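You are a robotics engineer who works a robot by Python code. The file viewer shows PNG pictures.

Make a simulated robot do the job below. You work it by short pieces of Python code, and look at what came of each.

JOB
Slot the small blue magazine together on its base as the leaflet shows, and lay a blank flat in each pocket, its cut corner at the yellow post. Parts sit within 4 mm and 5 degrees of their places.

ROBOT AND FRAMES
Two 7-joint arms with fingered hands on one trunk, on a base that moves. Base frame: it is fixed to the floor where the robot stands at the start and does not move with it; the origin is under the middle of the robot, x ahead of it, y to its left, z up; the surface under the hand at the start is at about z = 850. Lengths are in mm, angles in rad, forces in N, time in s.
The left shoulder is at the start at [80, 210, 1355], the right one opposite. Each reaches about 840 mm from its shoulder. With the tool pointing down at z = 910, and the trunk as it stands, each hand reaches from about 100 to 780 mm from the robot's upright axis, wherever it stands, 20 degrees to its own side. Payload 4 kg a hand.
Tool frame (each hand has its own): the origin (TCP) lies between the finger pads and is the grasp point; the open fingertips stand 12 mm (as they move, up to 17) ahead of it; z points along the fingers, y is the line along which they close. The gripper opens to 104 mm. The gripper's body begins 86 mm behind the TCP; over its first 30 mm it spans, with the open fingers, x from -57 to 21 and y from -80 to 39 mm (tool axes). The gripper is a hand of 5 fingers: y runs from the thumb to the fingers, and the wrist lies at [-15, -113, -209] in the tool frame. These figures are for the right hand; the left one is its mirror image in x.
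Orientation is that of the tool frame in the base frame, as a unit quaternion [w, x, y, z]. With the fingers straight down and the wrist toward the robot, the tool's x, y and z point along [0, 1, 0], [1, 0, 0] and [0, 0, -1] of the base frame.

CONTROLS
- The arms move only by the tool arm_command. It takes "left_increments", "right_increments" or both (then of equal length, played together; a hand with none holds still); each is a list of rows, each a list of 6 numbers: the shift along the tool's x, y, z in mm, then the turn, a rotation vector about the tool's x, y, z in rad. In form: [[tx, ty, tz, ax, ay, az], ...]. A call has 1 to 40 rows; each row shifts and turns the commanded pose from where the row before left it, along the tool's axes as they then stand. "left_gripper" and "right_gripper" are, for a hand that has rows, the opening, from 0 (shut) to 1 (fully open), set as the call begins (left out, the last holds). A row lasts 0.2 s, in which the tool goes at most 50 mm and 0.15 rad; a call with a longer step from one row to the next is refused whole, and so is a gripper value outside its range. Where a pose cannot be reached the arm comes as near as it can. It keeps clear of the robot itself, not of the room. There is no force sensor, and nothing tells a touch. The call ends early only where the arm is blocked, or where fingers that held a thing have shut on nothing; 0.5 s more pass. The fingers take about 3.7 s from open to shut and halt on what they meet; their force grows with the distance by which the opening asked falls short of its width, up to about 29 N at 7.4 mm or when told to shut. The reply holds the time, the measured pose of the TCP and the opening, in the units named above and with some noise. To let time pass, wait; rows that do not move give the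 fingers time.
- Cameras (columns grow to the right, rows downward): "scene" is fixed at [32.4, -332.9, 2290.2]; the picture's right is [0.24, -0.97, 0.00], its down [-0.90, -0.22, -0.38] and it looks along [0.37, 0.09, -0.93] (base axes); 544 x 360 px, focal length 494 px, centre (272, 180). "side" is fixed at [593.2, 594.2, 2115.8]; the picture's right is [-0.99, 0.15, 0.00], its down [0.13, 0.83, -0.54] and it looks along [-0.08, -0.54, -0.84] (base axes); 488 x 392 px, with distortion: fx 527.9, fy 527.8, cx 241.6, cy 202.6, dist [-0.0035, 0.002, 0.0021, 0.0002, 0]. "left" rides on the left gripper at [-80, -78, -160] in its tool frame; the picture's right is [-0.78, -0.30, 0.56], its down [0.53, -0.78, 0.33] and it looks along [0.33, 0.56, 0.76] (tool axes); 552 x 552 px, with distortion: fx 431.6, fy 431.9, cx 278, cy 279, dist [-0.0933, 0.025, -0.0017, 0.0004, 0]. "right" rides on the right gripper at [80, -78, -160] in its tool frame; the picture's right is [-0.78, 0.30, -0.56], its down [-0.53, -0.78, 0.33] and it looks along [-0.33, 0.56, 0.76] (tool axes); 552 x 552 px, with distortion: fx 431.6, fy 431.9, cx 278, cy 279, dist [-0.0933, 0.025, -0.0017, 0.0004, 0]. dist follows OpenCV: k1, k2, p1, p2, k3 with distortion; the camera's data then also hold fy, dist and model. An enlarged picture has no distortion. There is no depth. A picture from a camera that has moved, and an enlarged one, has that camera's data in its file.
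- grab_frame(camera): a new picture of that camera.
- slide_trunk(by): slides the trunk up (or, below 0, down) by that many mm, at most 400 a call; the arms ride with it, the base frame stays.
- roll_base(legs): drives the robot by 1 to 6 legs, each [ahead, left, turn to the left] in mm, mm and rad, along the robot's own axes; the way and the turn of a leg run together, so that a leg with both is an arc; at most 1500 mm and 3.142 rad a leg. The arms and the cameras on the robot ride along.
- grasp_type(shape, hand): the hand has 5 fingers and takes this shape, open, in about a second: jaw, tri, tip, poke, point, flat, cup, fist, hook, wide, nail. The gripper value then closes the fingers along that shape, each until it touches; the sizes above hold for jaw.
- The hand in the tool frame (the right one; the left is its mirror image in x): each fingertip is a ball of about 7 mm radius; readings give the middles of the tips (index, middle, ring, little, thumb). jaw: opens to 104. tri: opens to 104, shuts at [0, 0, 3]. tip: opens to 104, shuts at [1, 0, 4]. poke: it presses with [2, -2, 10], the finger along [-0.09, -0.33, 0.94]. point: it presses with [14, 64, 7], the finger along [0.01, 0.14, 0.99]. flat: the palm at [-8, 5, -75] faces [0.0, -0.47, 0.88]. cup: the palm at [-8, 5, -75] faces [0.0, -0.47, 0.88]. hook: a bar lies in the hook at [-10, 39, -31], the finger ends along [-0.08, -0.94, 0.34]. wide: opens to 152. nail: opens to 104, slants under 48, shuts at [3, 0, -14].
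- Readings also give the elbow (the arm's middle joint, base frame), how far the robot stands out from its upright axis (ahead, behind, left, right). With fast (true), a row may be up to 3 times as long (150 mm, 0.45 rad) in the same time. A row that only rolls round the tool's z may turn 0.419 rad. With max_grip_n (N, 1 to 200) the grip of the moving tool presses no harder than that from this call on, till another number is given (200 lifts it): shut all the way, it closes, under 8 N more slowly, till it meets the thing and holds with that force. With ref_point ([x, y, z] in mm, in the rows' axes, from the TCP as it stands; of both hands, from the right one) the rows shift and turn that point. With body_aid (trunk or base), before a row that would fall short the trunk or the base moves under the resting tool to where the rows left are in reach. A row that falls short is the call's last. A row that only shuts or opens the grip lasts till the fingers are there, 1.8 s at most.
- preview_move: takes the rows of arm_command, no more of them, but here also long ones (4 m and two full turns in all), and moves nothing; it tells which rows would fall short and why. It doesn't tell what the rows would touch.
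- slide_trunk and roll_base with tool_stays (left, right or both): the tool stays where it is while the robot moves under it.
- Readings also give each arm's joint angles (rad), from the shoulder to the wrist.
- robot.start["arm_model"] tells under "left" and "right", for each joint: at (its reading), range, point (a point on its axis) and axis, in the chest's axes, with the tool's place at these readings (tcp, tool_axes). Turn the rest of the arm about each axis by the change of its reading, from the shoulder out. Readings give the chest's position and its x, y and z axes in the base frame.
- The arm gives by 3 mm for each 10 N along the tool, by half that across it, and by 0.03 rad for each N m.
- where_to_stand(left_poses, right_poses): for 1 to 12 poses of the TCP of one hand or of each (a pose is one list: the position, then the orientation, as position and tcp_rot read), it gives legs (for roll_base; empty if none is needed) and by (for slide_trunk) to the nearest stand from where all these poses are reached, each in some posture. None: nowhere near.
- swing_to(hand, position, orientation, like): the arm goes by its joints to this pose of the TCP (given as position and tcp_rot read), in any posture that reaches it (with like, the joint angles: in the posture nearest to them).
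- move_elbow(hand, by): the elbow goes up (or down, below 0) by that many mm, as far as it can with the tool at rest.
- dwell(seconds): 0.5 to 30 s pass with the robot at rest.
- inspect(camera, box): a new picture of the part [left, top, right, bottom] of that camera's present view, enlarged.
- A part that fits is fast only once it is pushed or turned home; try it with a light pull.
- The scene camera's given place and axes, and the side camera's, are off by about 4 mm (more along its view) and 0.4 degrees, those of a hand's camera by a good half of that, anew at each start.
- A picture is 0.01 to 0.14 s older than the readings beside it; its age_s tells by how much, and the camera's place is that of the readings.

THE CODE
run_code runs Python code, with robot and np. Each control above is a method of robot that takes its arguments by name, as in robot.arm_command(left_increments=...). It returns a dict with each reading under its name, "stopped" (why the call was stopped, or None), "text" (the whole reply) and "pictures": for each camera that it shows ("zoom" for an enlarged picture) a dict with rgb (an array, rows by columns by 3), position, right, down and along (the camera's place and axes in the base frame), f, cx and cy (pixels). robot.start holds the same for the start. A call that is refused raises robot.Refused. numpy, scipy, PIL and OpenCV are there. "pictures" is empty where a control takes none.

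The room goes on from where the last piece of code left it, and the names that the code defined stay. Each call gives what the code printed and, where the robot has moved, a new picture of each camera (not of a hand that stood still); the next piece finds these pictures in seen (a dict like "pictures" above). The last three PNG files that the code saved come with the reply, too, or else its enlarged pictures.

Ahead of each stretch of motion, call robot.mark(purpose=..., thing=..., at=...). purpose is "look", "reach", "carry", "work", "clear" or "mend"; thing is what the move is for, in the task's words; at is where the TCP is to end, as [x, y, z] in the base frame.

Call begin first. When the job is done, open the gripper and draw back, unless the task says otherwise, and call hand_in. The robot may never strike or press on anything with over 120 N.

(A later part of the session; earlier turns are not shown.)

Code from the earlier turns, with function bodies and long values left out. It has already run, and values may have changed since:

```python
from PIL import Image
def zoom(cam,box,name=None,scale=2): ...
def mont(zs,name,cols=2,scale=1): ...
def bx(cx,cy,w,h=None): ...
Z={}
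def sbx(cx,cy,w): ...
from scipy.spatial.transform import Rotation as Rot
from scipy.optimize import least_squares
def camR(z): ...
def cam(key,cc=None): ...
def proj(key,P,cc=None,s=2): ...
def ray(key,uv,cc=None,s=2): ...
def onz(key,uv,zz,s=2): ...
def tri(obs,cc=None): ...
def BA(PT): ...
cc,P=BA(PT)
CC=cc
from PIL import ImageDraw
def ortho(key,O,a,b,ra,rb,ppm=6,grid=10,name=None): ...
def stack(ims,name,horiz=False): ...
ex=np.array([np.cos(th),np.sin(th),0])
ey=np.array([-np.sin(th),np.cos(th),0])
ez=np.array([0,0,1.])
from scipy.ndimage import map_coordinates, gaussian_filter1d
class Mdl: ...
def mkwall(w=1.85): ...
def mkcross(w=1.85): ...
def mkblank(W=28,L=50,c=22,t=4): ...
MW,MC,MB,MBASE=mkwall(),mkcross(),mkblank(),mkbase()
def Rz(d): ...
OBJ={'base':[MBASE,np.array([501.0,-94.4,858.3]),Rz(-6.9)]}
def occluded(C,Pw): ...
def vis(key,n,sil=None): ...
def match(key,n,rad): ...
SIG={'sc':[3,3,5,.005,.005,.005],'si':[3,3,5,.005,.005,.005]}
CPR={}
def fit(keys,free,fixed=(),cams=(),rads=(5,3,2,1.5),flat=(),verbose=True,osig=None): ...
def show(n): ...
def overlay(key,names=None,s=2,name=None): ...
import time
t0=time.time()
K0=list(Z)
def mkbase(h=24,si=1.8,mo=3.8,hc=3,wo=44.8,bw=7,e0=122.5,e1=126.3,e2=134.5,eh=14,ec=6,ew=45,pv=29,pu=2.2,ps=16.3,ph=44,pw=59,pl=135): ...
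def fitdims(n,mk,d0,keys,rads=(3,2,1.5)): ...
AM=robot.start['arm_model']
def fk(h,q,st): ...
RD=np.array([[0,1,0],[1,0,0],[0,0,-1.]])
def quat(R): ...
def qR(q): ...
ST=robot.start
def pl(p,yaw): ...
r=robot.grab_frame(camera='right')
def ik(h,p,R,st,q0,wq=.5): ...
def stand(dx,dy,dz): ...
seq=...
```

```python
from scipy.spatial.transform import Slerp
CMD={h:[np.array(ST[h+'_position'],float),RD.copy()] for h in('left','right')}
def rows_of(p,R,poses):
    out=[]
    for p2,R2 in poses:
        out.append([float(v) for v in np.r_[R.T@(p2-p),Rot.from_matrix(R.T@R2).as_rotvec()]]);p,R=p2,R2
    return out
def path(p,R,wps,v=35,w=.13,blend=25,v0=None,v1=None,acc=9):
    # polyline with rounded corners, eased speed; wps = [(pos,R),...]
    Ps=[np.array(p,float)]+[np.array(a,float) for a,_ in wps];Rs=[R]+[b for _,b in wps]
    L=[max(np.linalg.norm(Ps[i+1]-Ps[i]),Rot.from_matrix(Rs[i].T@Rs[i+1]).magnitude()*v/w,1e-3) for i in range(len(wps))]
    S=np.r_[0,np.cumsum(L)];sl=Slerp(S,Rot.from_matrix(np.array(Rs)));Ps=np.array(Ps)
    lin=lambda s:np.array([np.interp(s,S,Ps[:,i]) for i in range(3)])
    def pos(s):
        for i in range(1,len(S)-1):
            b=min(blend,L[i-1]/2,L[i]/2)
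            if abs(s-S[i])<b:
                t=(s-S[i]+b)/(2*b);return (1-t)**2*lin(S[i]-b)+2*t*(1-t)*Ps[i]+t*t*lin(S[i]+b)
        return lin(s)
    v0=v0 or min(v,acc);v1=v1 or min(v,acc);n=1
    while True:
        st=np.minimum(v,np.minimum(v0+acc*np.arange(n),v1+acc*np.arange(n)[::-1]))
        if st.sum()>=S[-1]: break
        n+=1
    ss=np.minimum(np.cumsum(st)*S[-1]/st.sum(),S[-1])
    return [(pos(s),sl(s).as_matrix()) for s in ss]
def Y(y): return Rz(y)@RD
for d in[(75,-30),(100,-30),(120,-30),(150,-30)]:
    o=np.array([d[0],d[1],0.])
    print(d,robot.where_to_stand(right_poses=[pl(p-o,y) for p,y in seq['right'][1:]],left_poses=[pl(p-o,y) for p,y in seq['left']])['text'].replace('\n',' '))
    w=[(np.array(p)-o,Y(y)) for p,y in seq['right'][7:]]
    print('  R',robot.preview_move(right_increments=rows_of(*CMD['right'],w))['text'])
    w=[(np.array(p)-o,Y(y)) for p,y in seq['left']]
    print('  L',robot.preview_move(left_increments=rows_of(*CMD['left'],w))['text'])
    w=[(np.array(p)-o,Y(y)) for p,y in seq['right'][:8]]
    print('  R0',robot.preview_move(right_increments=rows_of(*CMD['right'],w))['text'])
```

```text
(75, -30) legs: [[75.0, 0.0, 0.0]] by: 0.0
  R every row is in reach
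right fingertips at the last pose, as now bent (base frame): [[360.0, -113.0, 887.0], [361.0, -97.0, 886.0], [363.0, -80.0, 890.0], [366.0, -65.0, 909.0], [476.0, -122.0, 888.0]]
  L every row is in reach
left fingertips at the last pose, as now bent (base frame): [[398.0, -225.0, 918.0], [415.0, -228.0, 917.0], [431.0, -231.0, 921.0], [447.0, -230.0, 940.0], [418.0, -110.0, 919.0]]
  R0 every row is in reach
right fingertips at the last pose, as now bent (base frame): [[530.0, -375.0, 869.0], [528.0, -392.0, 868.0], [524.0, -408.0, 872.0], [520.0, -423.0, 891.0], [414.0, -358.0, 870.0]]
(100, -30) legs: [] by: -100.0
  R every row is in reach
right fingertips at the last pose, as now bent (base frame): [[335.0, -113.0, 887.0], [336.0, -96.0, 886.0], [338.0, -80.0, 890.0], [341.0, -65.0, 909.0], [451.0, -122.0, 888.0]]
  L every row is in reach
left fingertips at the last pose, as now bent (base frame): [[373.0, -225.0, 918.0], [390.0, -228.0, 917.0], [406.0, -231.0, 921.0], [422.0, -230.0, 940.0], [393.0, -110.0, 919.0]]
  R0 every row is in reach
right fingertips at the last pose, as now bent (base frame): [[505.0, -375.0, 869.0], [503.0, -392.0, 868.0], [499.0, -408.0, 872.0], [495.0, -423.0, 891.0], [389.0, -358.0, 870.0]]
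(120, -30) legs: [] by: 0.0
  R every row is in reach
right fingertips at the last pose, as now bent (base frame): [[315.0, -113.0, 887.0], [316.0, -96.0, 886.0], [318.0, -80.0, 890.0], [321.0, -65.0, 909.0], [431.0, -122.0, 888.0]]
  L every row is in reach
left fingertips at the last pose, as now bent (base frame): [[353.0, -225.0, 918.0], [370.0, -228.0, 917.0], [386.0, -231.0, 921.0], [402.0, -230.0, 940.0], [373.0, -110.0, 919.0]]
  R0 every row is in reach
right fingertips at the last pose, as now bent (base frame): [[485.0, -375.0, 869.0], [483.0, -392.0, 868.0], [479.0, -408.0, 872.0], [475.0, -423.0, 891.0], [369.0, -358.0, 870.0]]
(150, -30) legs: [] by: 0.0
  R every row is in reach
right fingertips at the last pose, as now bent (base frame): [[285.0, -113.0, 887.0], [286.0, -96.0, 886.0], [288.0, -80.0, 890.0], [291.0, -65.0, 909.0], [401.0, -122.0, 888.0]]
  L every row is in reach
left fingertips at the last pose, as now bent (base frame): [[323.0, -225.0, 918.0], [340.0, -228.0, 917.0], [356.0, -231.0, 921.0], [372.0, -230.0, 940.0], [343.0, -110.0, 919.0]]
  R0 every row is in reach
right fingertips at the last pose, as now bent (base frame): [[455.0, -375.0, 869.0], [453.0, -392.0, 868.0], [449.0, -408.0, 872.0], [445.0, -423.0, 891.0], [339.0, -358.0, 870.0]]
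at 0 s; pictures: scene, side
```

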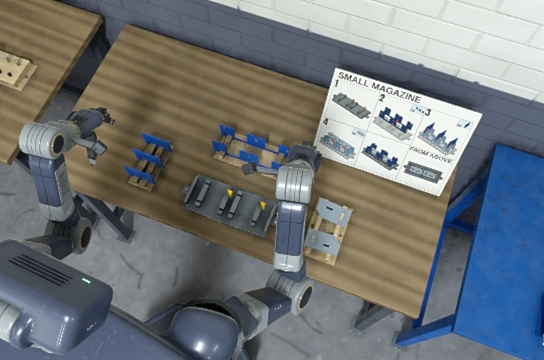

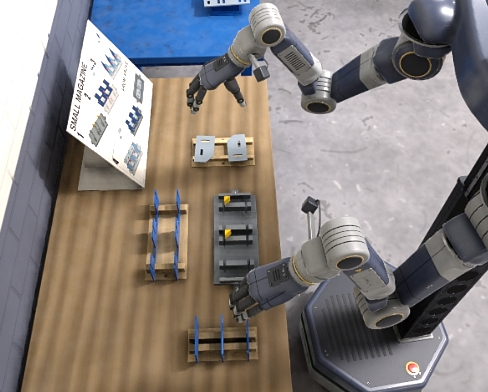

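```python
robot.mark(purpose='reach',thing='long wall of the magazine',at=[635,-309,1179])
r=robot.roll_base(legs=[[120,-30,0]]);print(r['text'])
RS=[r]
r=robot.grasp_type(shape='tri',hand='right');RS.append(r)
r=robot.grasp_type(shape='tri',hand='left');RS.append(r);print(r['text'])
for x in RS: print([x.get(k) for k in('left_position','left_tcp_rot','right_position','right_tcp_rot')])
ST=r
```

```text
clock: 2.0
left_position: [604.3, 184.7, 1170.7]
left_tcp_rot: [-0.002, 0.706, 0.708, 0.001]
left_opening: 103.8
left_shape: jaw
left_fingertips: [[-5.8, 57.8, 2.8], [11.0, 59.7, 3.9], [28.0, 59.7, 0.4], [43.1, 57.7, -18.5], [-0.7, -59.2, 1.7]]
left_joint angles: [0.122, 0.663, -0.065, 2.0, 0.082, -2.014, 0.002]
left_elbow: [365.4, 201.4, 1106.0]
right_position: [634.6, -308.6, 1178.4]
right_tcp_rot: [0.001, 0.706, 0.708, 0.0]
right_opening: 103.7
right_shape: jaw
right_fingertips: [[6.0, 58.1, 3.8], [-11.1, 58.9, 3.6], [-27.9, 58.8, 0.1], [-43.0, 56.5, -19.2], [0.4, -59.0, 2.6]]
right_joint angles: [0.588, 0.803, -0.421, 1.848, 0.433, -1.895, 0.103]
right_elbow: [364.2, -357.2, 1132.8]
trunk travel left (down, up): [-730.0, 110.0]
robot x, y, heading: [120.4, -31.2, 0.003]
stands out: [591.0, 270.0, 281.0, 391.0]
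chest position: [123.3, -30.1, 1355.5]
chest axes: [[1.0, 0.0015, -0.0033], [-0.0015, 1.0, 0.0005], [0.0033, -0.0005, 1.0]]
clock: 3.8
left_position: [604.4, 186.0, 1170.6]
left_tcp_rot: [-0.001, 0.706, 0.708, 0.0]
left_opening: 102.2
left_shape: tri
left_fingertips: [[-8.0, 57.3, 2.7], [8.9, 59.2, 3.9], [24.6, -6.4, -52.0], [37.0, -9.8, -56.3], [-0.7, -59.2, 1.7]]
left_joint angles: [0.122, 0.663, -0.065, 1.998, 0.082, -2.012, 0.002]
left_elbow: [365.4, 201.4, 1106.0]
right_position: [633.7, -306.3, 1180.0]
right_tcp_rot: [0.0, 0.706, 0.708, 0.0]
right_opening: 102.2
right_shape: tri
right_fingertips: [[8.1, 58.1, 3.0], [-9.7, 59.8, 3.2], [-24.7, -7.1, -54.5], [-36.2, -7.5, -61.1], [-0.3, -60.1, 2.2]]
right_joint angles: [0.586, 0.805, -0.419, 1.847, 0.433, -1.895, 0.103]
right_elbow: [364.2, -357.2, 1132.8]
trunk travel left (down, up): [-730.0, 110.0]
robot x, y, heading: [120.3, -31.1, 0.003]
stands out: [590.0, 270.0, 282.0, 391.0]
chest position: [122.0, -30.3, 1354.6]
chest axes: [[1.0, 0.0016, -0.0026], [-0.0016, 1.0, 0.0003], [0.0026, -0.0003, 1.0]]
[[604.3, 184.7, 1170.7], [-0.002, 0.706, 0.708, 0.001], [634.6, -308.6, 1178.4], [0.001, 0.706, 0.708, 0.0]]
[[604.0, 186.0, 1170.8], [-0.001, 0.706, 0.708, 0.0], [633.4, -306.3, 1180.2], [0.001, 0.706, 0.708, 0.0]]
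[[604.4, 186.0, 1170.6], [-0.001, 0.706, 0.708, 0.0], [633.7, -306.3, 1180.0], [0.0, 0.706, 0.708, 0.0]]
at 4 s; pictures: scene, right, left, side
```

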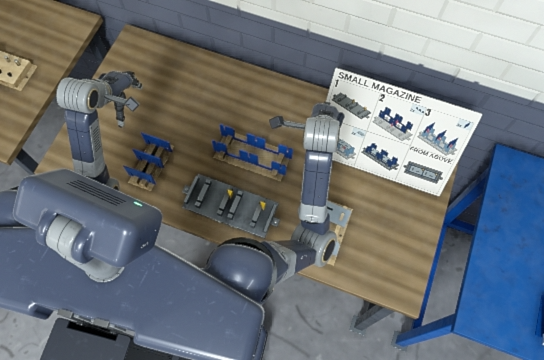

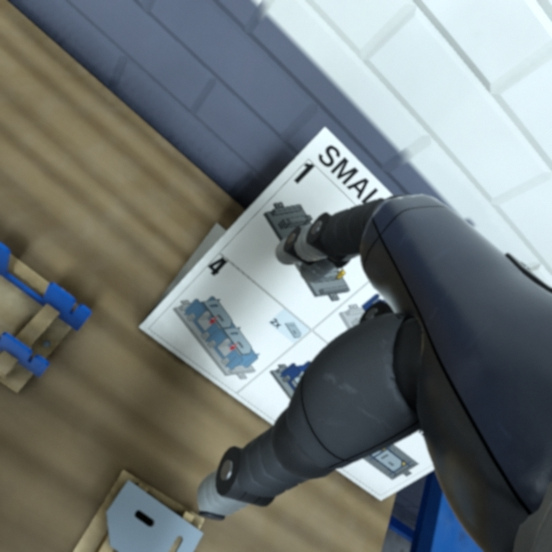

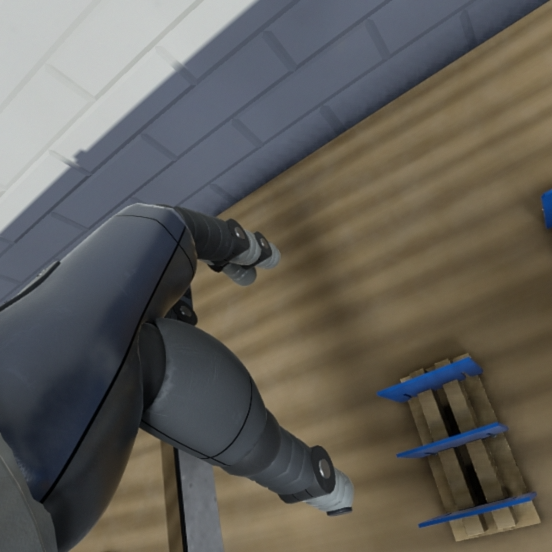

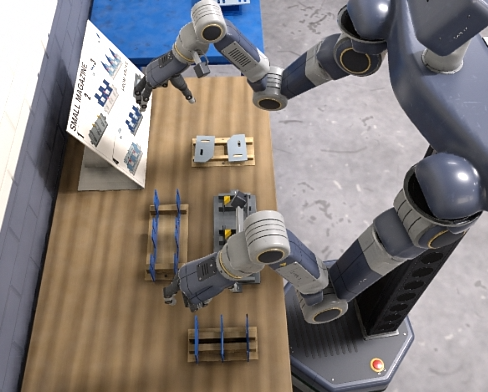

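```python
for h in CMD: CMD[h]=[np.array(ST[h+'_position'],float),Rz(0.15)@RD]
def meas(h,st=None):
    st=st or ST;return np.array(st[h+'_position'],float),qR(st[h+'_tcp_rot'])
def rep(h):
    p,R=meas(h);print(h,'pos',p,'err',p-CMD[h][0],'rot err deg',np.degrees(Rot.from_matrix(R@CMD[h][1].T).as_rotvec()),'open',ST[h+'_opening'],'\n  tips',ST[h+'_fingertips'],'\n  q',ST[h+'_joint angles'],'elbow',ST[h+'_elbow'],'chest',ST['chest position'])
def play(poses,grip=None,**kw):
    global ST
    n=max(len(v) for v in poses.values());a={}
    for h,ps in poses.items():
        ps=list(ps)+[ps[-1]]*(n-len(ps));a[h+'_increments']=rows_of(*CMD[h],ps)
        if grip and h in grip: a[h+'_gripper']=float(grip[h])
    r=robot.arm_command(**a,**kw);ST=r
    for h,ps in poses.items(): CMD[h]=[ps[-1][0].copy(),ps[-1][1].copy()]
    print('t',r['clock'],'rows',n,'stopped',r['stopped'])
    known=('clock','left_','right_','trunk','robot x','stands','chest')
    for l in r['text'].split('\n'):
        if not l.startswith(known): print('>>',l)
    for h in poses: rep(h)
    if r['stopped']: raise RuntimeError(r['stopped'])
    return r
def go(h,wps,grip=None,mg=None,**kw):
    return play({h:path(*CMD[h],wps,**kw)},None if grip is None else {h:grip},**({'max_grip_n':mg} if mg else {}))
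def hold(h,grip,n=1,mg=None): return play({h:[tuple(CMD[h])]*n},{h:grip},**({'max_grip_n':mg} if mg else {}))
def mark(pu,th,at): robot.mark(purpose=pu,thing=th,at=[round(float(v),1) for v in at])
YB=-6.96
pr=OBJ['wn'][1]+[0,0,70+32];plf=OBJ['c3'][1]+[0,0,70+40]
mark('reach','near long wall',pr)
A=path(*CMD['right'],[(pr+[0,0,60],Y(YB)),(pr,Y(YB))],v=40,blend=60)
B=path(*CMD['left'],[(plf+[0,0,50],Y(YB)),(plf,Y(YB))],v=22,blend=50)
print(len(A),len(B))
play({'right':A,'left':B},{'right':.25,'left':.25});
```

```text
12 12
t 7.4 rows 12 stopped None
>> left joints allow a turn about the tool's z of: [1.396, -1.571]
>> right joints allow a turn about the tool's z of: [2.269, -2.793]
right pos [ 654.7 -113.3  958.9] err [-0.41 -1.49  2.65] rot err deg [-0.07  0.25  0.23] open 25.1 
  tips [[8.5, 20.4, 4.2], [-8.9, 19.9, 4.4], [-24.7, -7.1, -54.5], [-36.5, -7.9, -61.8], [-0.5, -19.9, 2.8]] 
  q [0.195, 0.414, -0.737, 1.522, -0.122, -1.321, 0.688] elbow [302.6, -273.6, 1074.5] chest [121.4, -29.6, 1354.6]
left pos [515.1 196.8 965.7] err [-1.04 -0.37  0.51] rot err deg [ 0.26  0.23 -0.17] open 26.4 
  tips [[-9.3, 19.7, 3.4], [9.2, 20.0, 4.2], [23.9, -7.0, -56.0], [36.0, -10.3, -62.1], [-0.5, -21.1, 3.2]] 
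  q [0.223, -0.164, -0.007, 2.053, 0.208, -1.279, -0.34] elbow [129.3, 164.0, 1063.6] chest [121.4, -29.6, 1354.6]
at 7 s; pictures: scene, right, left, side
```

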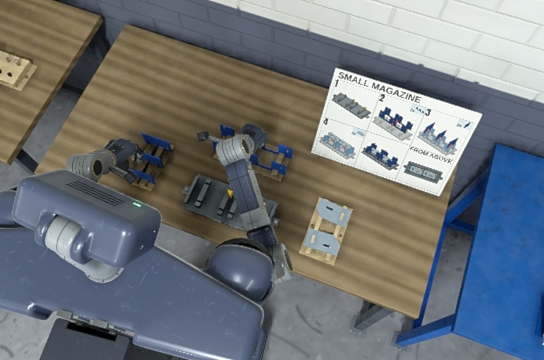

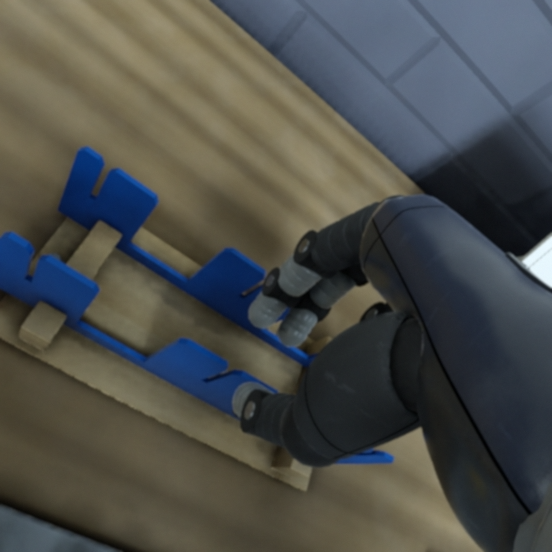

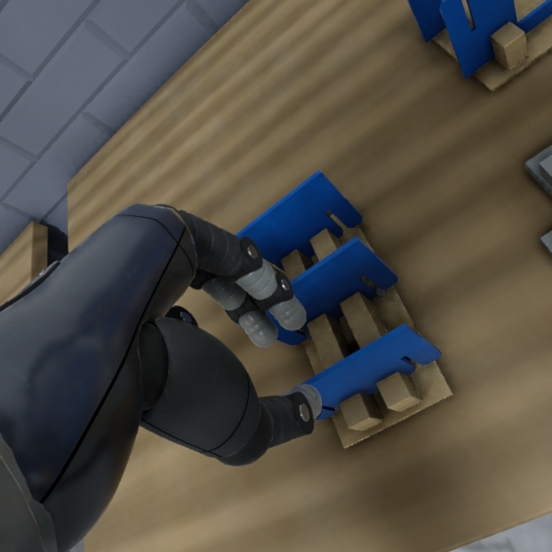

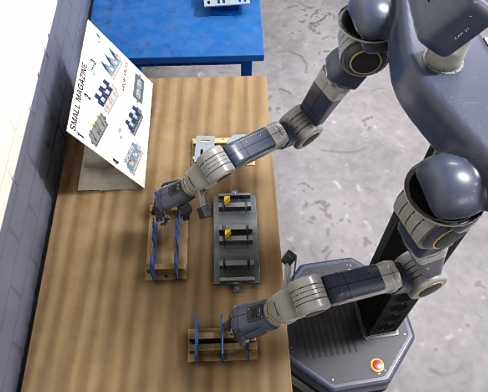

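```python
SN={};cnt=[0]
def snap(h,boxes):
    cnt[0]+=1;c=h[0]+str(cnt[0]);CC[c]=CC[h[0]].copy();CPR[c]=(CC[h[0]].copy(),[3,3,3,.01,.01,.01]);ks=[]
    for i,b in enumerate(boxes):
        Z[f'{c}_{i}']=zoom(h,b);ks.append(f'{c}_{i}')
    SN[c]=dict(h=h,meas=meas(h),cmd=[x.copy() for x in CMD[h]],tips=np.array(ST[h+'_fingertips']),keys=ks);return c,ks
def fsnap(camn,Pc,w):
    cnt[0]+=1;c=camn[:2];u,v=proj(c+'_all',Pc,s=1);k=f'{c}_{cnt[0]}'
    Z[k]=zoom(camn,[float(x) for x in (bx(u,v,w) if c=='sc' else sbx(u,v,w))]);return k
def camdiff(c):
    k=SN[c]['keys'][0];p,R=cam(k)[:2];p0=np.array(Z[k]['position']);R0=camR(Z[k]);t,Rt=SN[c]['meas']
    tv=p+R@R0.T@(t-p0)
    print(c,'cam shift',p-p0,'rot',np.degrees(Rot.from_matrix(R@R0.T).as_rotvec()),'tcp by vision',tv,'-meas',tv-t,'-cmd',tv-SN[c]['cmd'][0]);return tv,R@R0.T@Rt
def drawtips(im,k,pts,s=2,nominal=False,col=(255,255,0)):
    d=ImageDraw.Draw(im);cc={k.split('_')[0]:np.zeros(6)} if nominal else None
    for q in pts:
        u,v=proj(k,q,cc,s=s);rr=7*Z[k]['f']*s/((q-cam(k,cc)[0])@cam(k,cc)[1][:,2]);d.ellipse([u-rr,v-rr,u+rr,v+rr],outline=col)
    return im
def wtips(h): p,R=meas(h);return np.array(ST[h+'_fingertips'])@R.T+p
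cr,kr=snap('right',[[0,120,400,520],[200,260,380,440]])
cl,kl=snap('left',[[200,150,500,450],[352,0,552,200],[190,270,370,450]])
fit(kr[:1],[],['wf','wn'],[cr],rads=(10,6,3,2));camdiff(cr)
fit(kl[:2],[],['c1','c2','c3','wf','wn'],[cl],rads=(10,6,3,2));camdiff(cl)
stack([overlay(kr[0],s=1.5),drawtips(overlay(kr[1],s=1.5),kr[1],wtips('right'),1.5,True)],'a.png',True)
stack([overlay(kl[0],s=1.5),drawtips(overlay(kl[2],s=1.5),kl[2],wtips('left'),1.5,True)],'b.png',True)
k1=fsnap('side',meas('right')[0]+[0,0,10],75);k2=fsnap('side',meas('left')[0],75)
stack([drawtips(overlay(k1),k1,wtips('right')),drawtips(overlay(k2),k2,wtips('left'))],'c.png',True)
```

```text
r1_0/wf 195 0.18; r1_0/wn 176 0.16
cam r1 [-0.99  1.26  1.6 ] [ 0.09 -0.27 -0.09]
r1 cam shift [-0.44 -0.4  -2.19] rot [0.2  0.08 0.2 ] tcp by vision [ 654.35 -112.9   956.31] -meas [-0.35  0.4  -2.59] -cmd [-0.76 -1.08  0.06]
l2_0/c1 78 0.23; l2_0/c2 67 0.17; l2_0/c3 58 0.14; l2_1/wf 21 0.08; l2_1/wn 59 0.11
cam l2 [-0.93  1.36 -4.  ] [ 0.14 -0.29  0.17]
l2 cam shift [-2.95  0.47  3.13] rot [ 0.25 -0.24 -0.11] tcp by vision [512.95 197.79 969.5 ] -meas [-2.15  0.99  3.8 ] -cmd [-3.19  0.62  4.31]
at 7 s; pictures: a.png, b.png, c.png
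```

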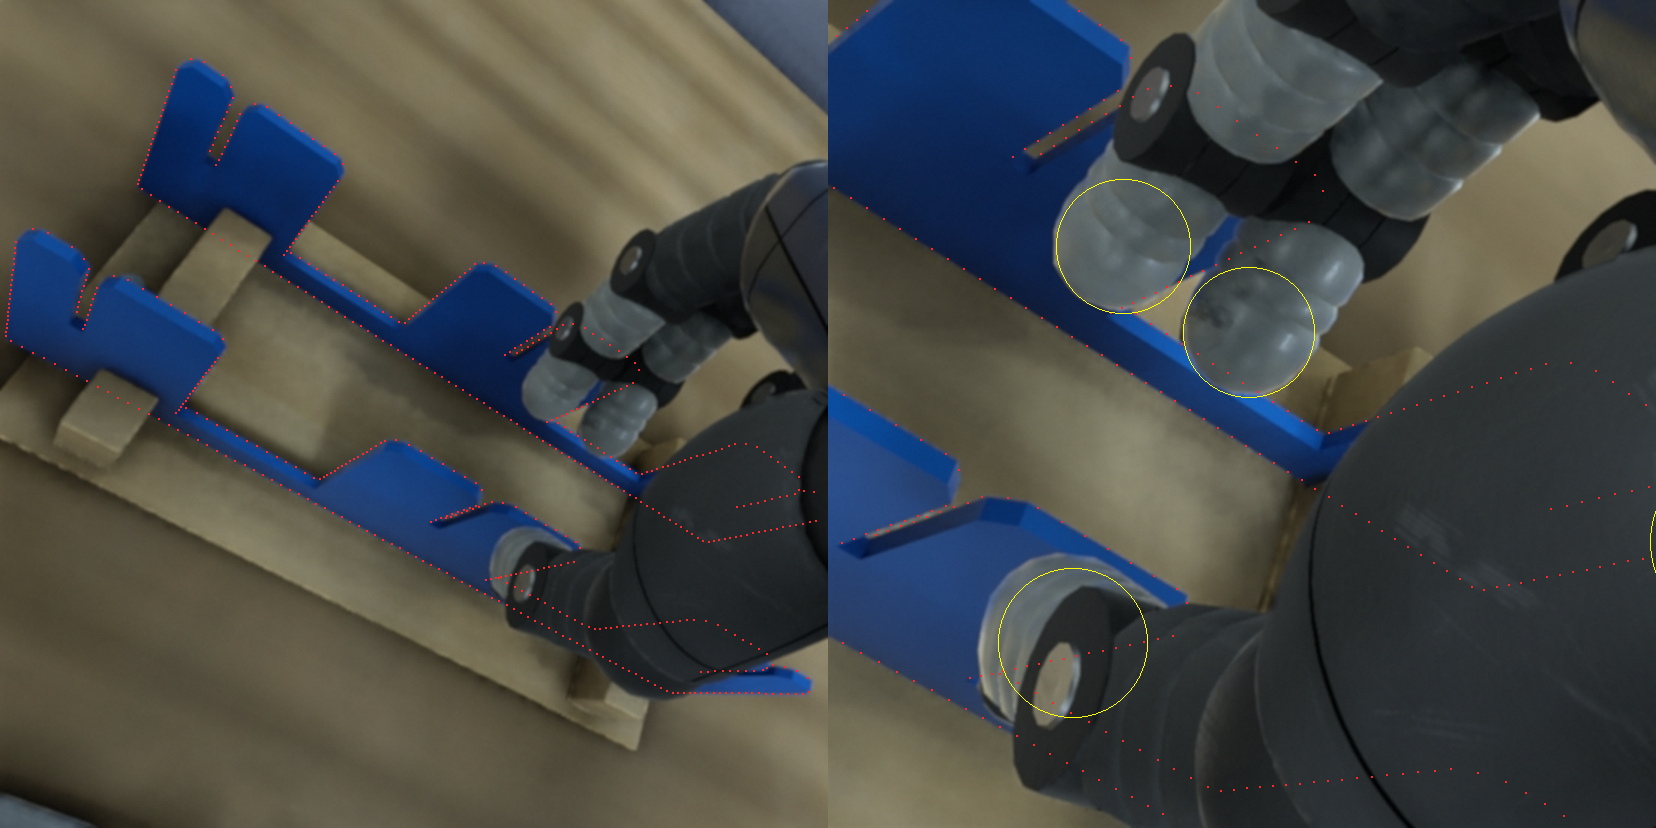

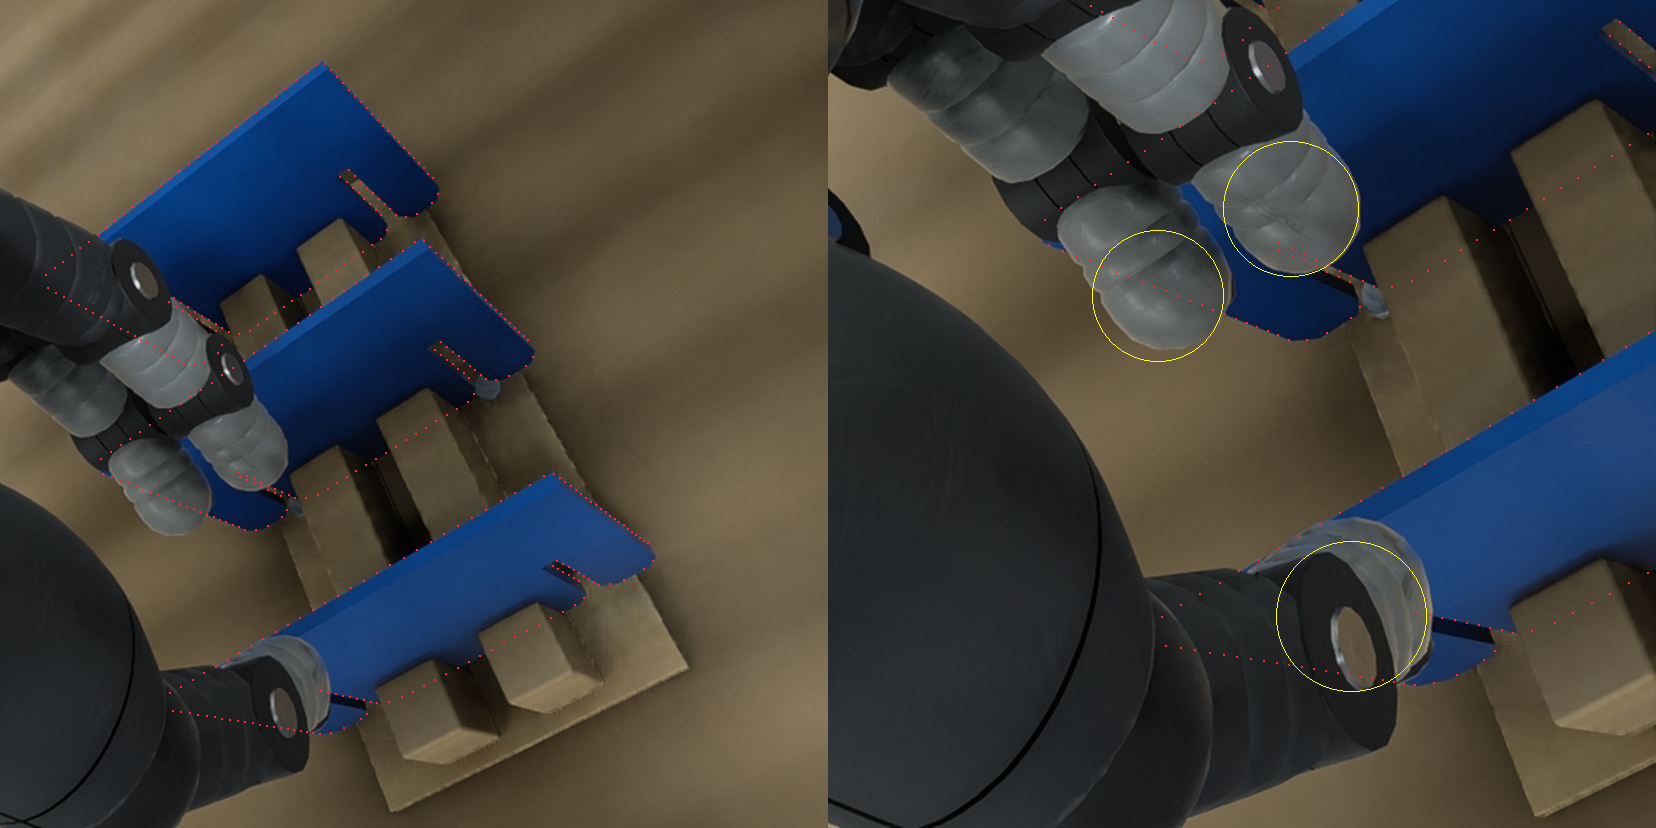

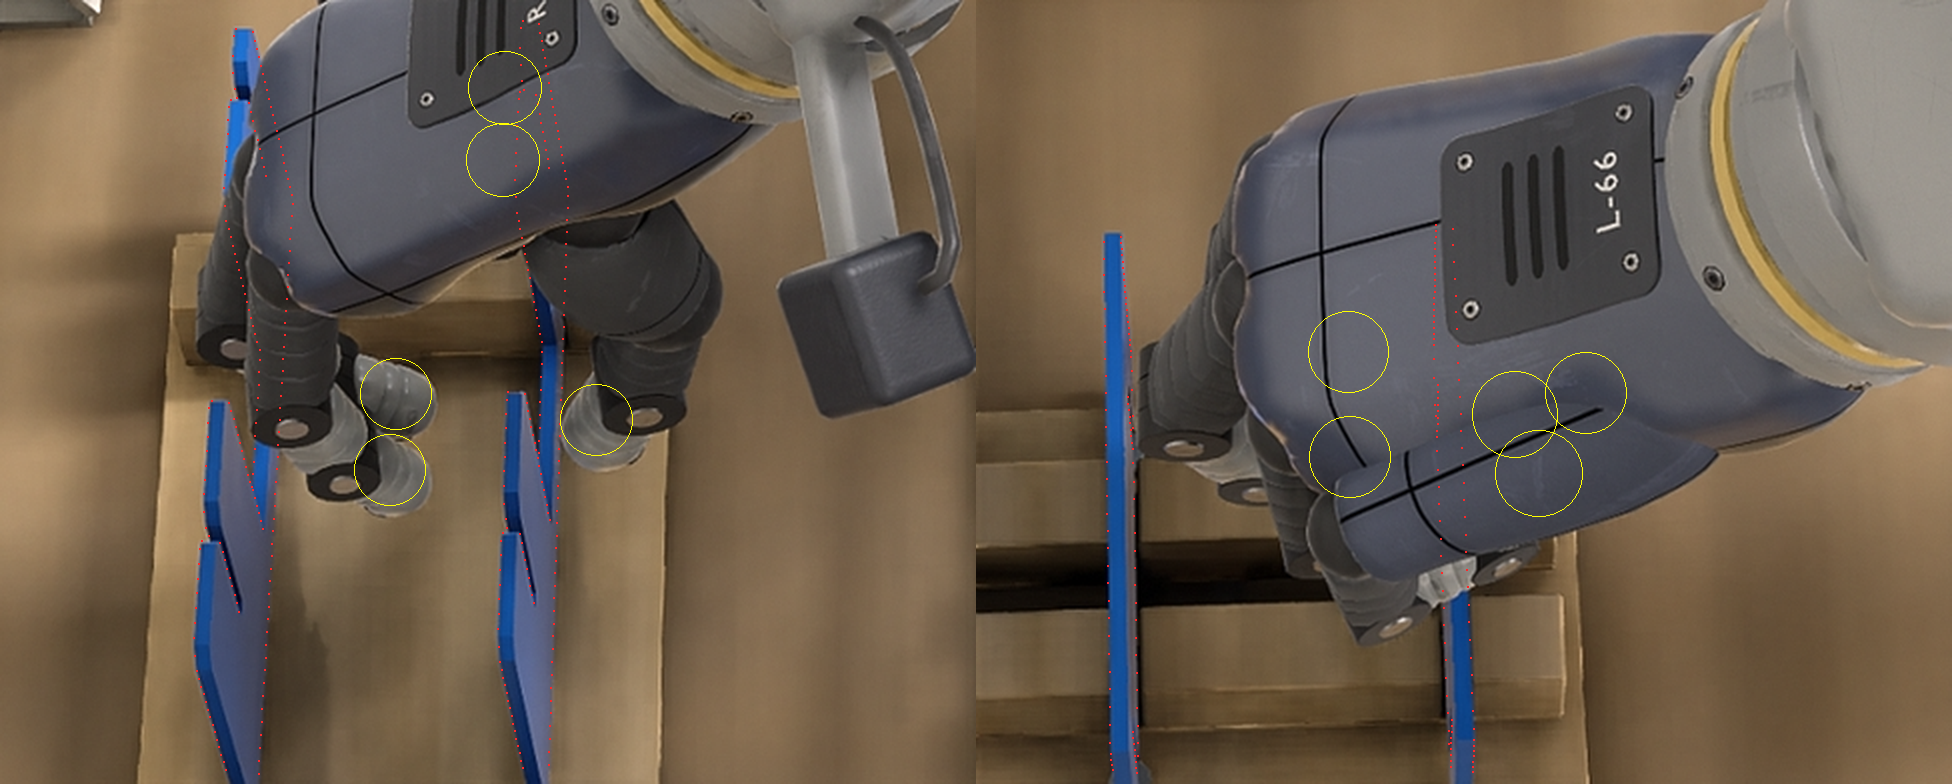

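```python
OFF={'right':np.array([-.8,-1.1,0.]),'left':np.array([-2.5,.6,3.])}
g=OBJ['wn'][1]+[0,0,70-9]-OFF['right']
mark('reach','near long wall',g)
go('right',[(g,Y(YB-.3))],v=18)
hold('right',0,1,mg=20)
def look(h,boxes,fixed,free=(),extra=(),rads=(10,6,3,2),frads=(12,8,4,2,1.5),**kw):
    c,ks=snap(h,boxes);fit(ks,[],fixed,[c],rads=rads);tv=camdiff(c)
    if free: fit(ks+list(extra),list(free),rads=frads,**kw)
    return c,ks,tv
k1=fsnap('side',OBJ['wn'][1]+[0,0,40],130)
c,ks,tv=look('right',[[0,100,420,520]],['wf'],['wn'],[k1])
k2=fsnap('side',g,60)
stack([overlay(ks[0],s=1.5),overlay(k2)],'a.png',True)
```

```text
t 8.6 rows 4 stopped None
>> right joints allow a turn about the tool's z of: [1.92, -2.443]
right pos [ 655.  -112.4  914.7] err [-0.91 -1.69 -0.55] rot err deg [-0.14  0.33  0.13] open 25.1 
  tips [[8.5, 20.4, 4.2], [-8.9, 19.9, 4.4], [-24.7, -7.1, -54.5], [-36.5, -7.9, -61.8], [-0.5, -19.9, 2.8]] 
  q [0.188, 0.37, -0.74, 1.415, -0.166, -1.196, 0.73] elbow [290.3, -270.8, 1071.3] chest [121.4, -29.6, 1354.6]
t 10.5 rows 1 stopped None
>> right joints allow a turn about the tool's z of: [1.92, -2.443]
right pos [ 655.5 -111.9  915.1] err [-0.41 -1.19 -0.15] rot err deg [ 0.01  0.16 -0.12] open 0.0 
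  tips [[13.3, 3.0, 3.4], [-10.5, 3.8, 3.3], [-24.8, -7.3, -60.9], [-37.0, -7.1, -67.0], [0.4, -8.7, 2.3]] 
  q [0.188, 0.37, -0.738, 1.415, -0.169, -1.192, 0.731] elbow [290.3, -270.8, 1071.3] chest [121.7, -30.0, 1354.6]
r6_0/wf 147 0.13
cam r6 [-0.63  1.55  0.94] [ 0.22 -0.24 -0.01]
r6 cam shift [-0.95 -0.54 -1.58] rot [ 0.24 -0.07  0.21] tcp by vision [ 655.08 -111.51  913.23] -meas [-0.42  0.39 -1.87] -cmd [-0.83 -0.79 -2.02]
r6_0/wn 146 0.16; si_5/wn 103 0.14
wn [ 654.93 -110.75  854.03] ypr [-6.95 -1.82  0.  ] | in base [154.85   1.16  -5.14] [ 0.01 -1.82  0.02]
at 11 s; pictures: scene, right, side, a.png
```

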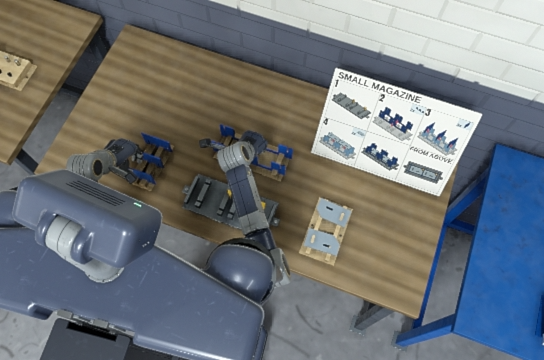

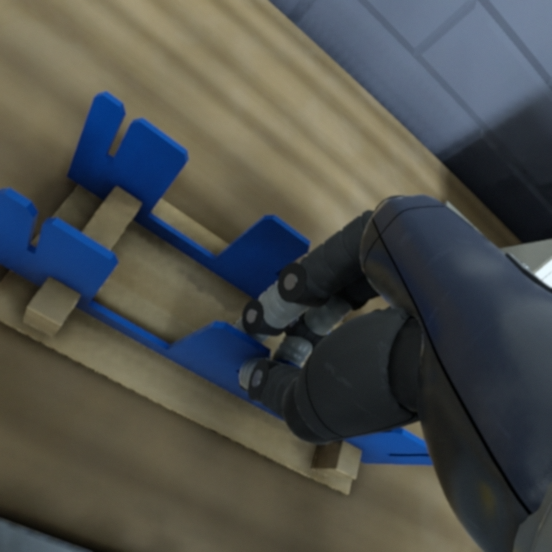

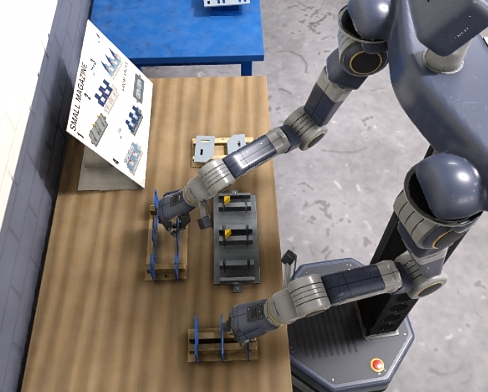

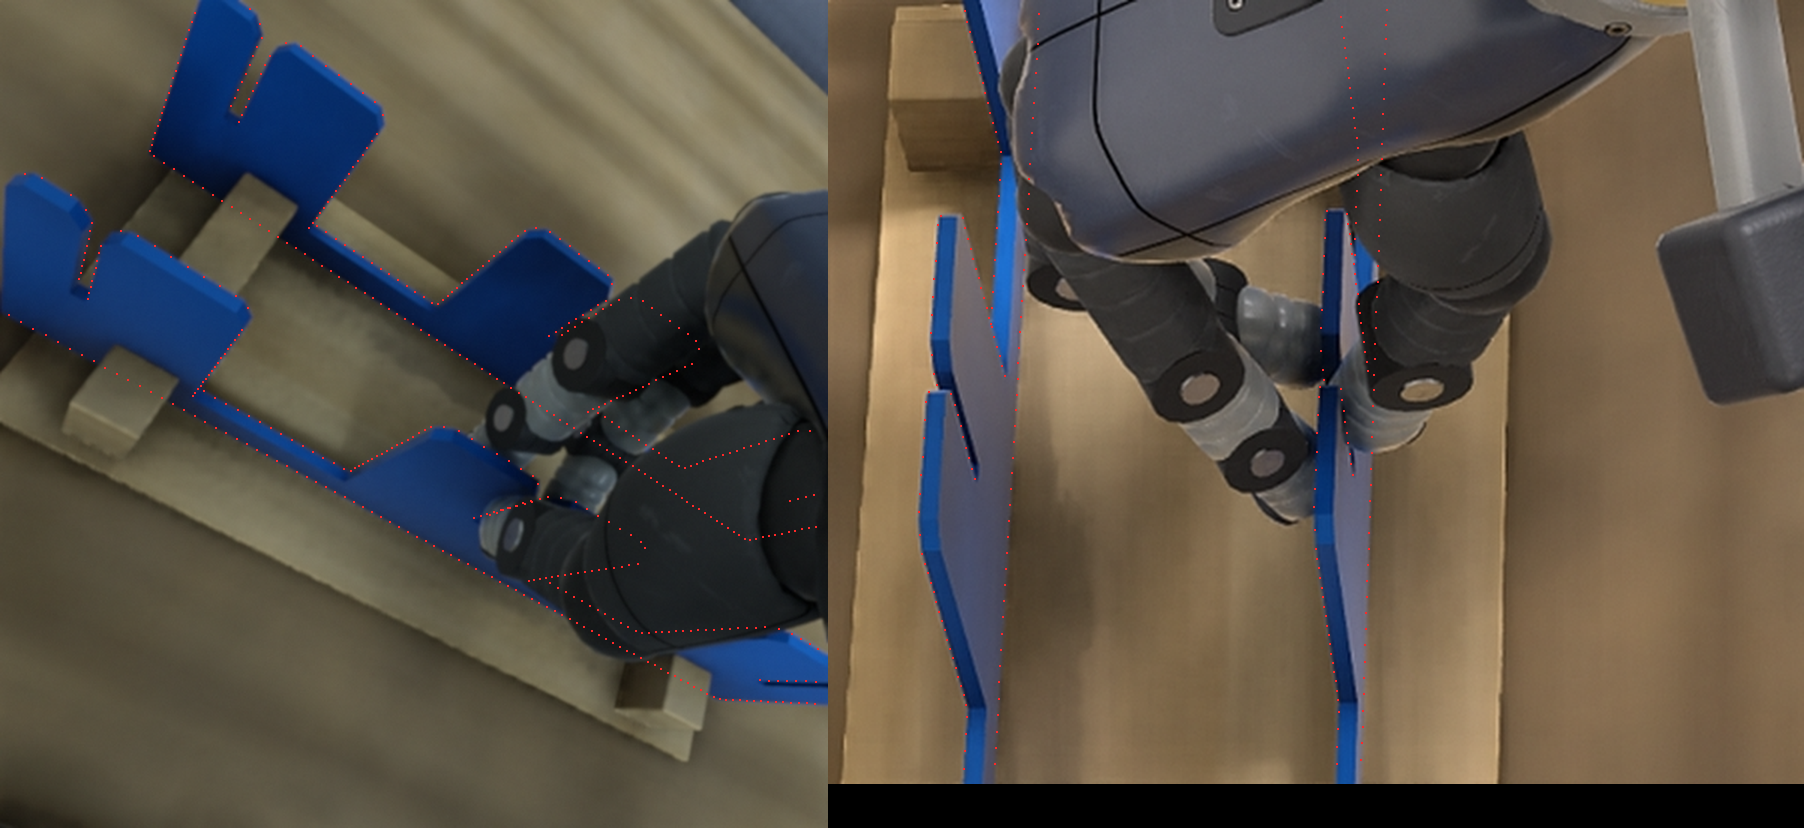

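```python
tb,Rb=OBJ['base'][1].copy(),OBJ['base'][2].copy()
def B2W(v,u,z): return tb+Rb@np.array([v,u,z],float)
ex,ey=Rb[:,0],Rb[:,1]
HELD={}
def attach(h,n):
    p,R=CMD[h];HELD[h]=(n,R.T@(OBJ[n][1]-p),R.T@OBJ[n][2]);print('in hand',HELD[h][1])
def carry_update(h):
    n,t,Rr=HELD[h];p,R=CMD[h];OBJ[n][1]=p+R@t;OBJ[n][2]=R@Rr
def tcp_for(h,to,Ro):
    n,t,Rr=HELD[h];R=Ro@Rr.T;return to-R@t,R
p0=CMD['right'][0].copy();R0=CMD['right'][1]
HELD['right']=('wn',R0.T@(OBJ['wn'][1]-2*ex-p0),R0.T@Rz(-6.95))
ph,Rh=tcp_for('right',B2W(-31,0,24+14),Rb)
mark('carry','near long wall',ph)
A=path(p0,R0,[(p0+2*ex+[0,0,5],R0),(p0+2*ex+[0,0,28],R0)],v=14,v0=5,v1=14,acc=5,blend=2)
top=p0[2]+76
A+=path(*A[-1],[(np.r_[(p0+2*ex)[:2],top],R0),(np.r_[ph[:2],top],Rh),(ph,Rh)],v=32,v0=18,v1=7,acc=7,blend=28)
play({'right':A});carry_update('right')
k1=fsnap('side',OBJ['wn'][1]+[0,0,20],135)
c,ks,tv=look('right',[[0,132,420,552]],['base'],['wn'],[k1])
stack([overlay(ks[0],s=1.7),overlay(k1)],'a.png',True)
```

```text
t 13.8 rows 14 stopped None
>> right joints allow a turn about the tool's z of: [0.698, -4.712]
right pos [471.2 -89.9 957.8] err [-2.09 -0.34 -0.6 ] rot err deg [-0.13  0.33  0.05] open 0.0 
  tips [[8.6, 1.6, 3.0], [-7.2, 7.3, 3.8], [-25.0, -3.5, -65.8], [-36.7, -5.5, -70.6], [-3.8, -6.5, 2.3]] 
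  q [0.159, -0.222, -0.791, 2.018, -0.572, -1.356, 0.686] elbow [117.2, -238.3, 1063.6] chest [121.6, -28.7, 1355.4]
r9_0/base 400 0.24
cam r9 [-1.79  0.37  1.05] [ 0.06 -0.31 -0.07]
r9 cam shift [-0.14  0.85 -1.92] rot [0.23 0.12 0.19] tcp by vision [471.03 -88.17 955.39] -meas [-0.17  1.73 -2.41] -cmd [-2.26  1.39 -3.01]
r9_0/wn 4 0.09; si_8/wn 8 0.18
wn [455.88 -87.99 899.78] ypr [19.61 10.28  7.22] | in base [-45.5   -0.38  40.6 ] [26.58 10.27  7.23]
at 14 s; pictures: scene, right, side, a.png
```

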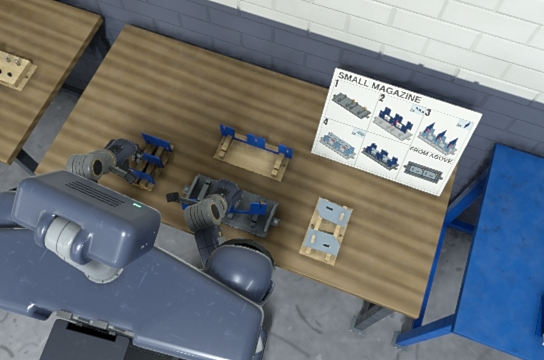

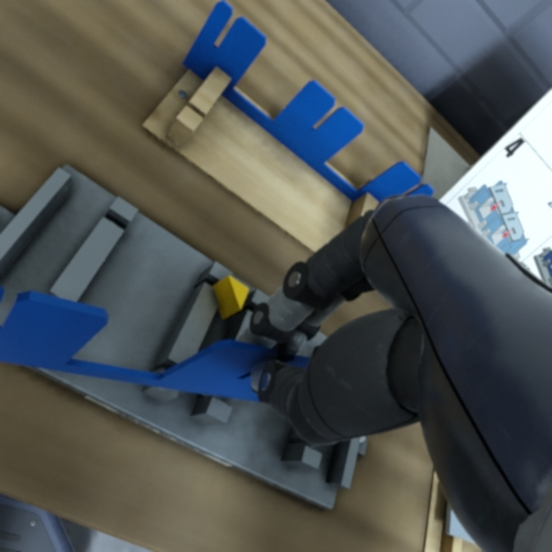

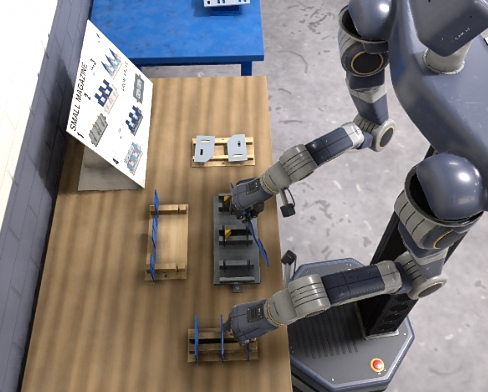

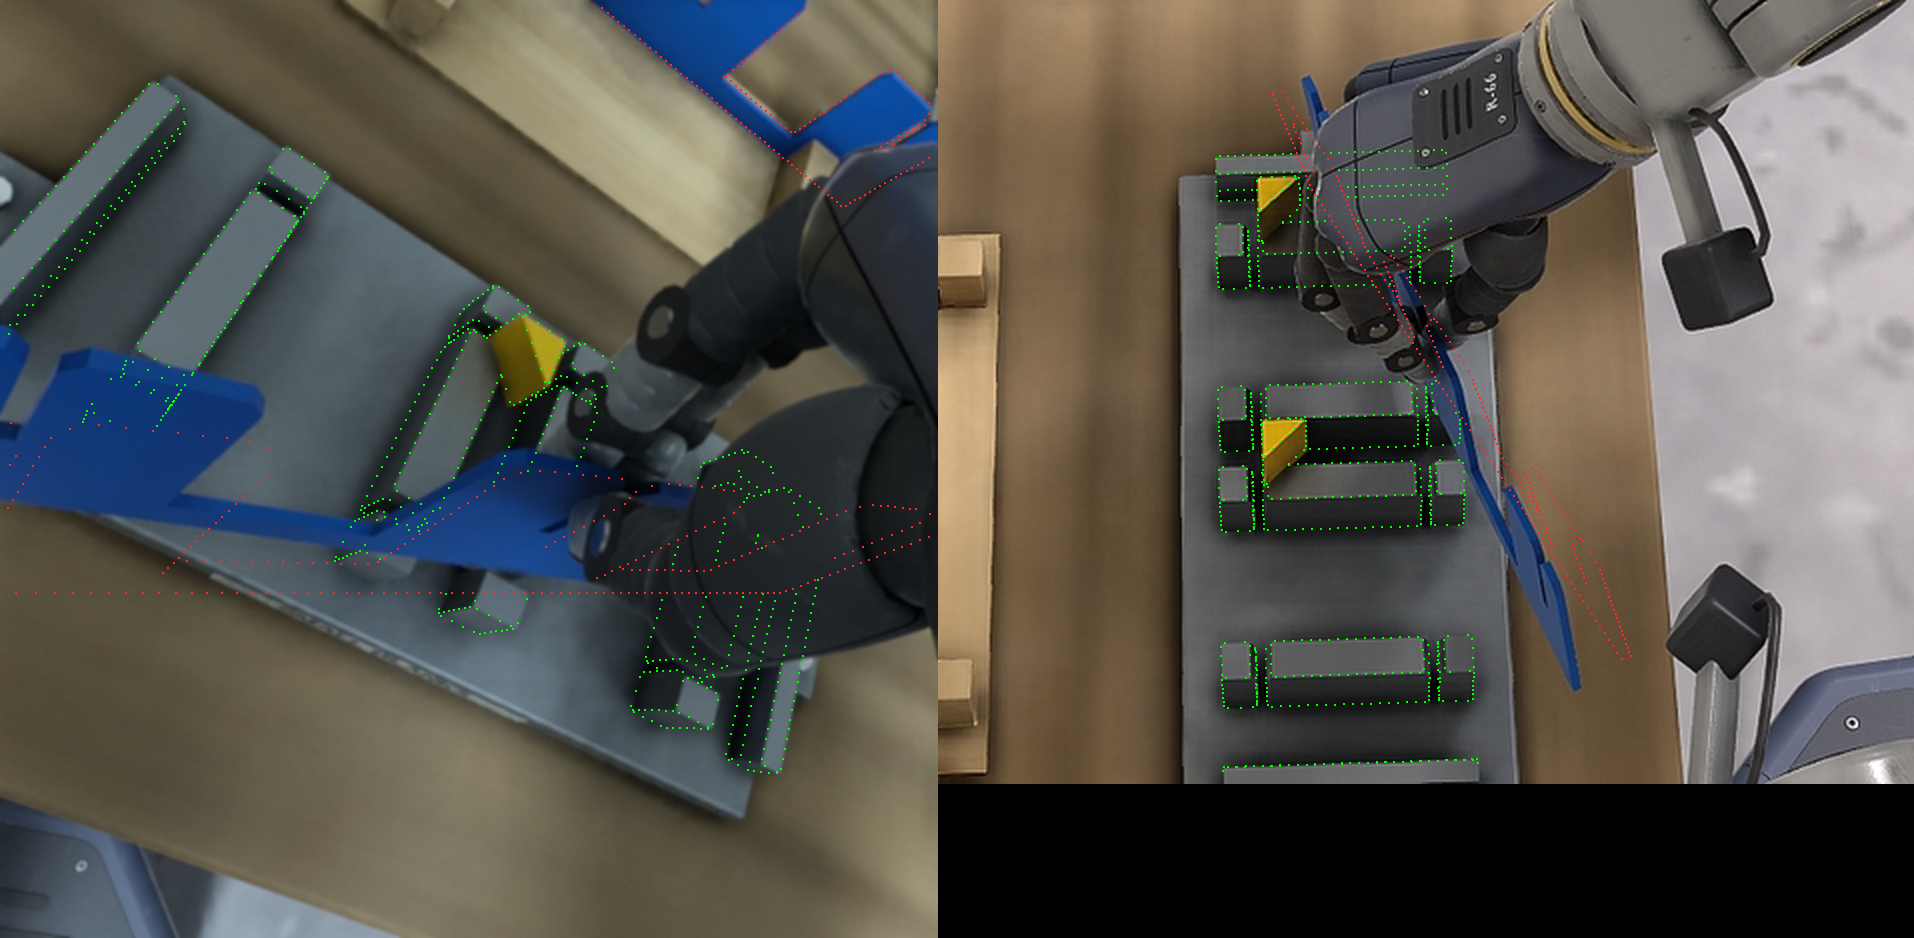

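```python
def score(keys,n,rad=1.5):
    return sum(0 if (m:=match(k,n,rad)) is None else len(m[0]) for k in keys)
def multistart(keys,n,pivot,hz,yaws,tilts=(0,),rolls=(0,),rads=(20,12,8,4,2)):
    best=None
    for y in yaws:
        for tl in tilts:
          for rl in rolls:
            R=Rot.from_euler('ZYX',[y,tl,rl],degrees=True).as_matrix();OBJ[n][2]=R;OBJ[n][1]=pivot-R@[0,0,hz]
            try: fit(keys,[n],rads=rads,verbose=False,osig=(5,.1))
            except Exception as e: continue
            s=score(keys,n)
            if best is None or s>best[0]: best=(s,OBJ[n][1].copy(),OBJ[n][2].copy())
    OBJ[n][1:]=best[1:];fit(keys,[n],rads=(3,2,1.5))
k2=fsnap('scene',B2W(-31,0,70),120)
multistart([ks[0],k1,k2],'wn',tv[0]-2*ex,59,[10,14],[0,5])
stack([overlay(ks[0],s=1.7),overlay(k1)],'a.png',True);overlay(k2,name='b.png');
```

```text
r9_0/wn 113 0.22; si_8/wn 110 0.25; sc_10/wn 154 0.26
wn [462.5  -85.97 898.62] ypr [12.82  6.1   5.56] | in base [-39.18   2.43  39.44] [19.78  6.1   5.57]
at 14 s; pictures: a.png, b.png
```

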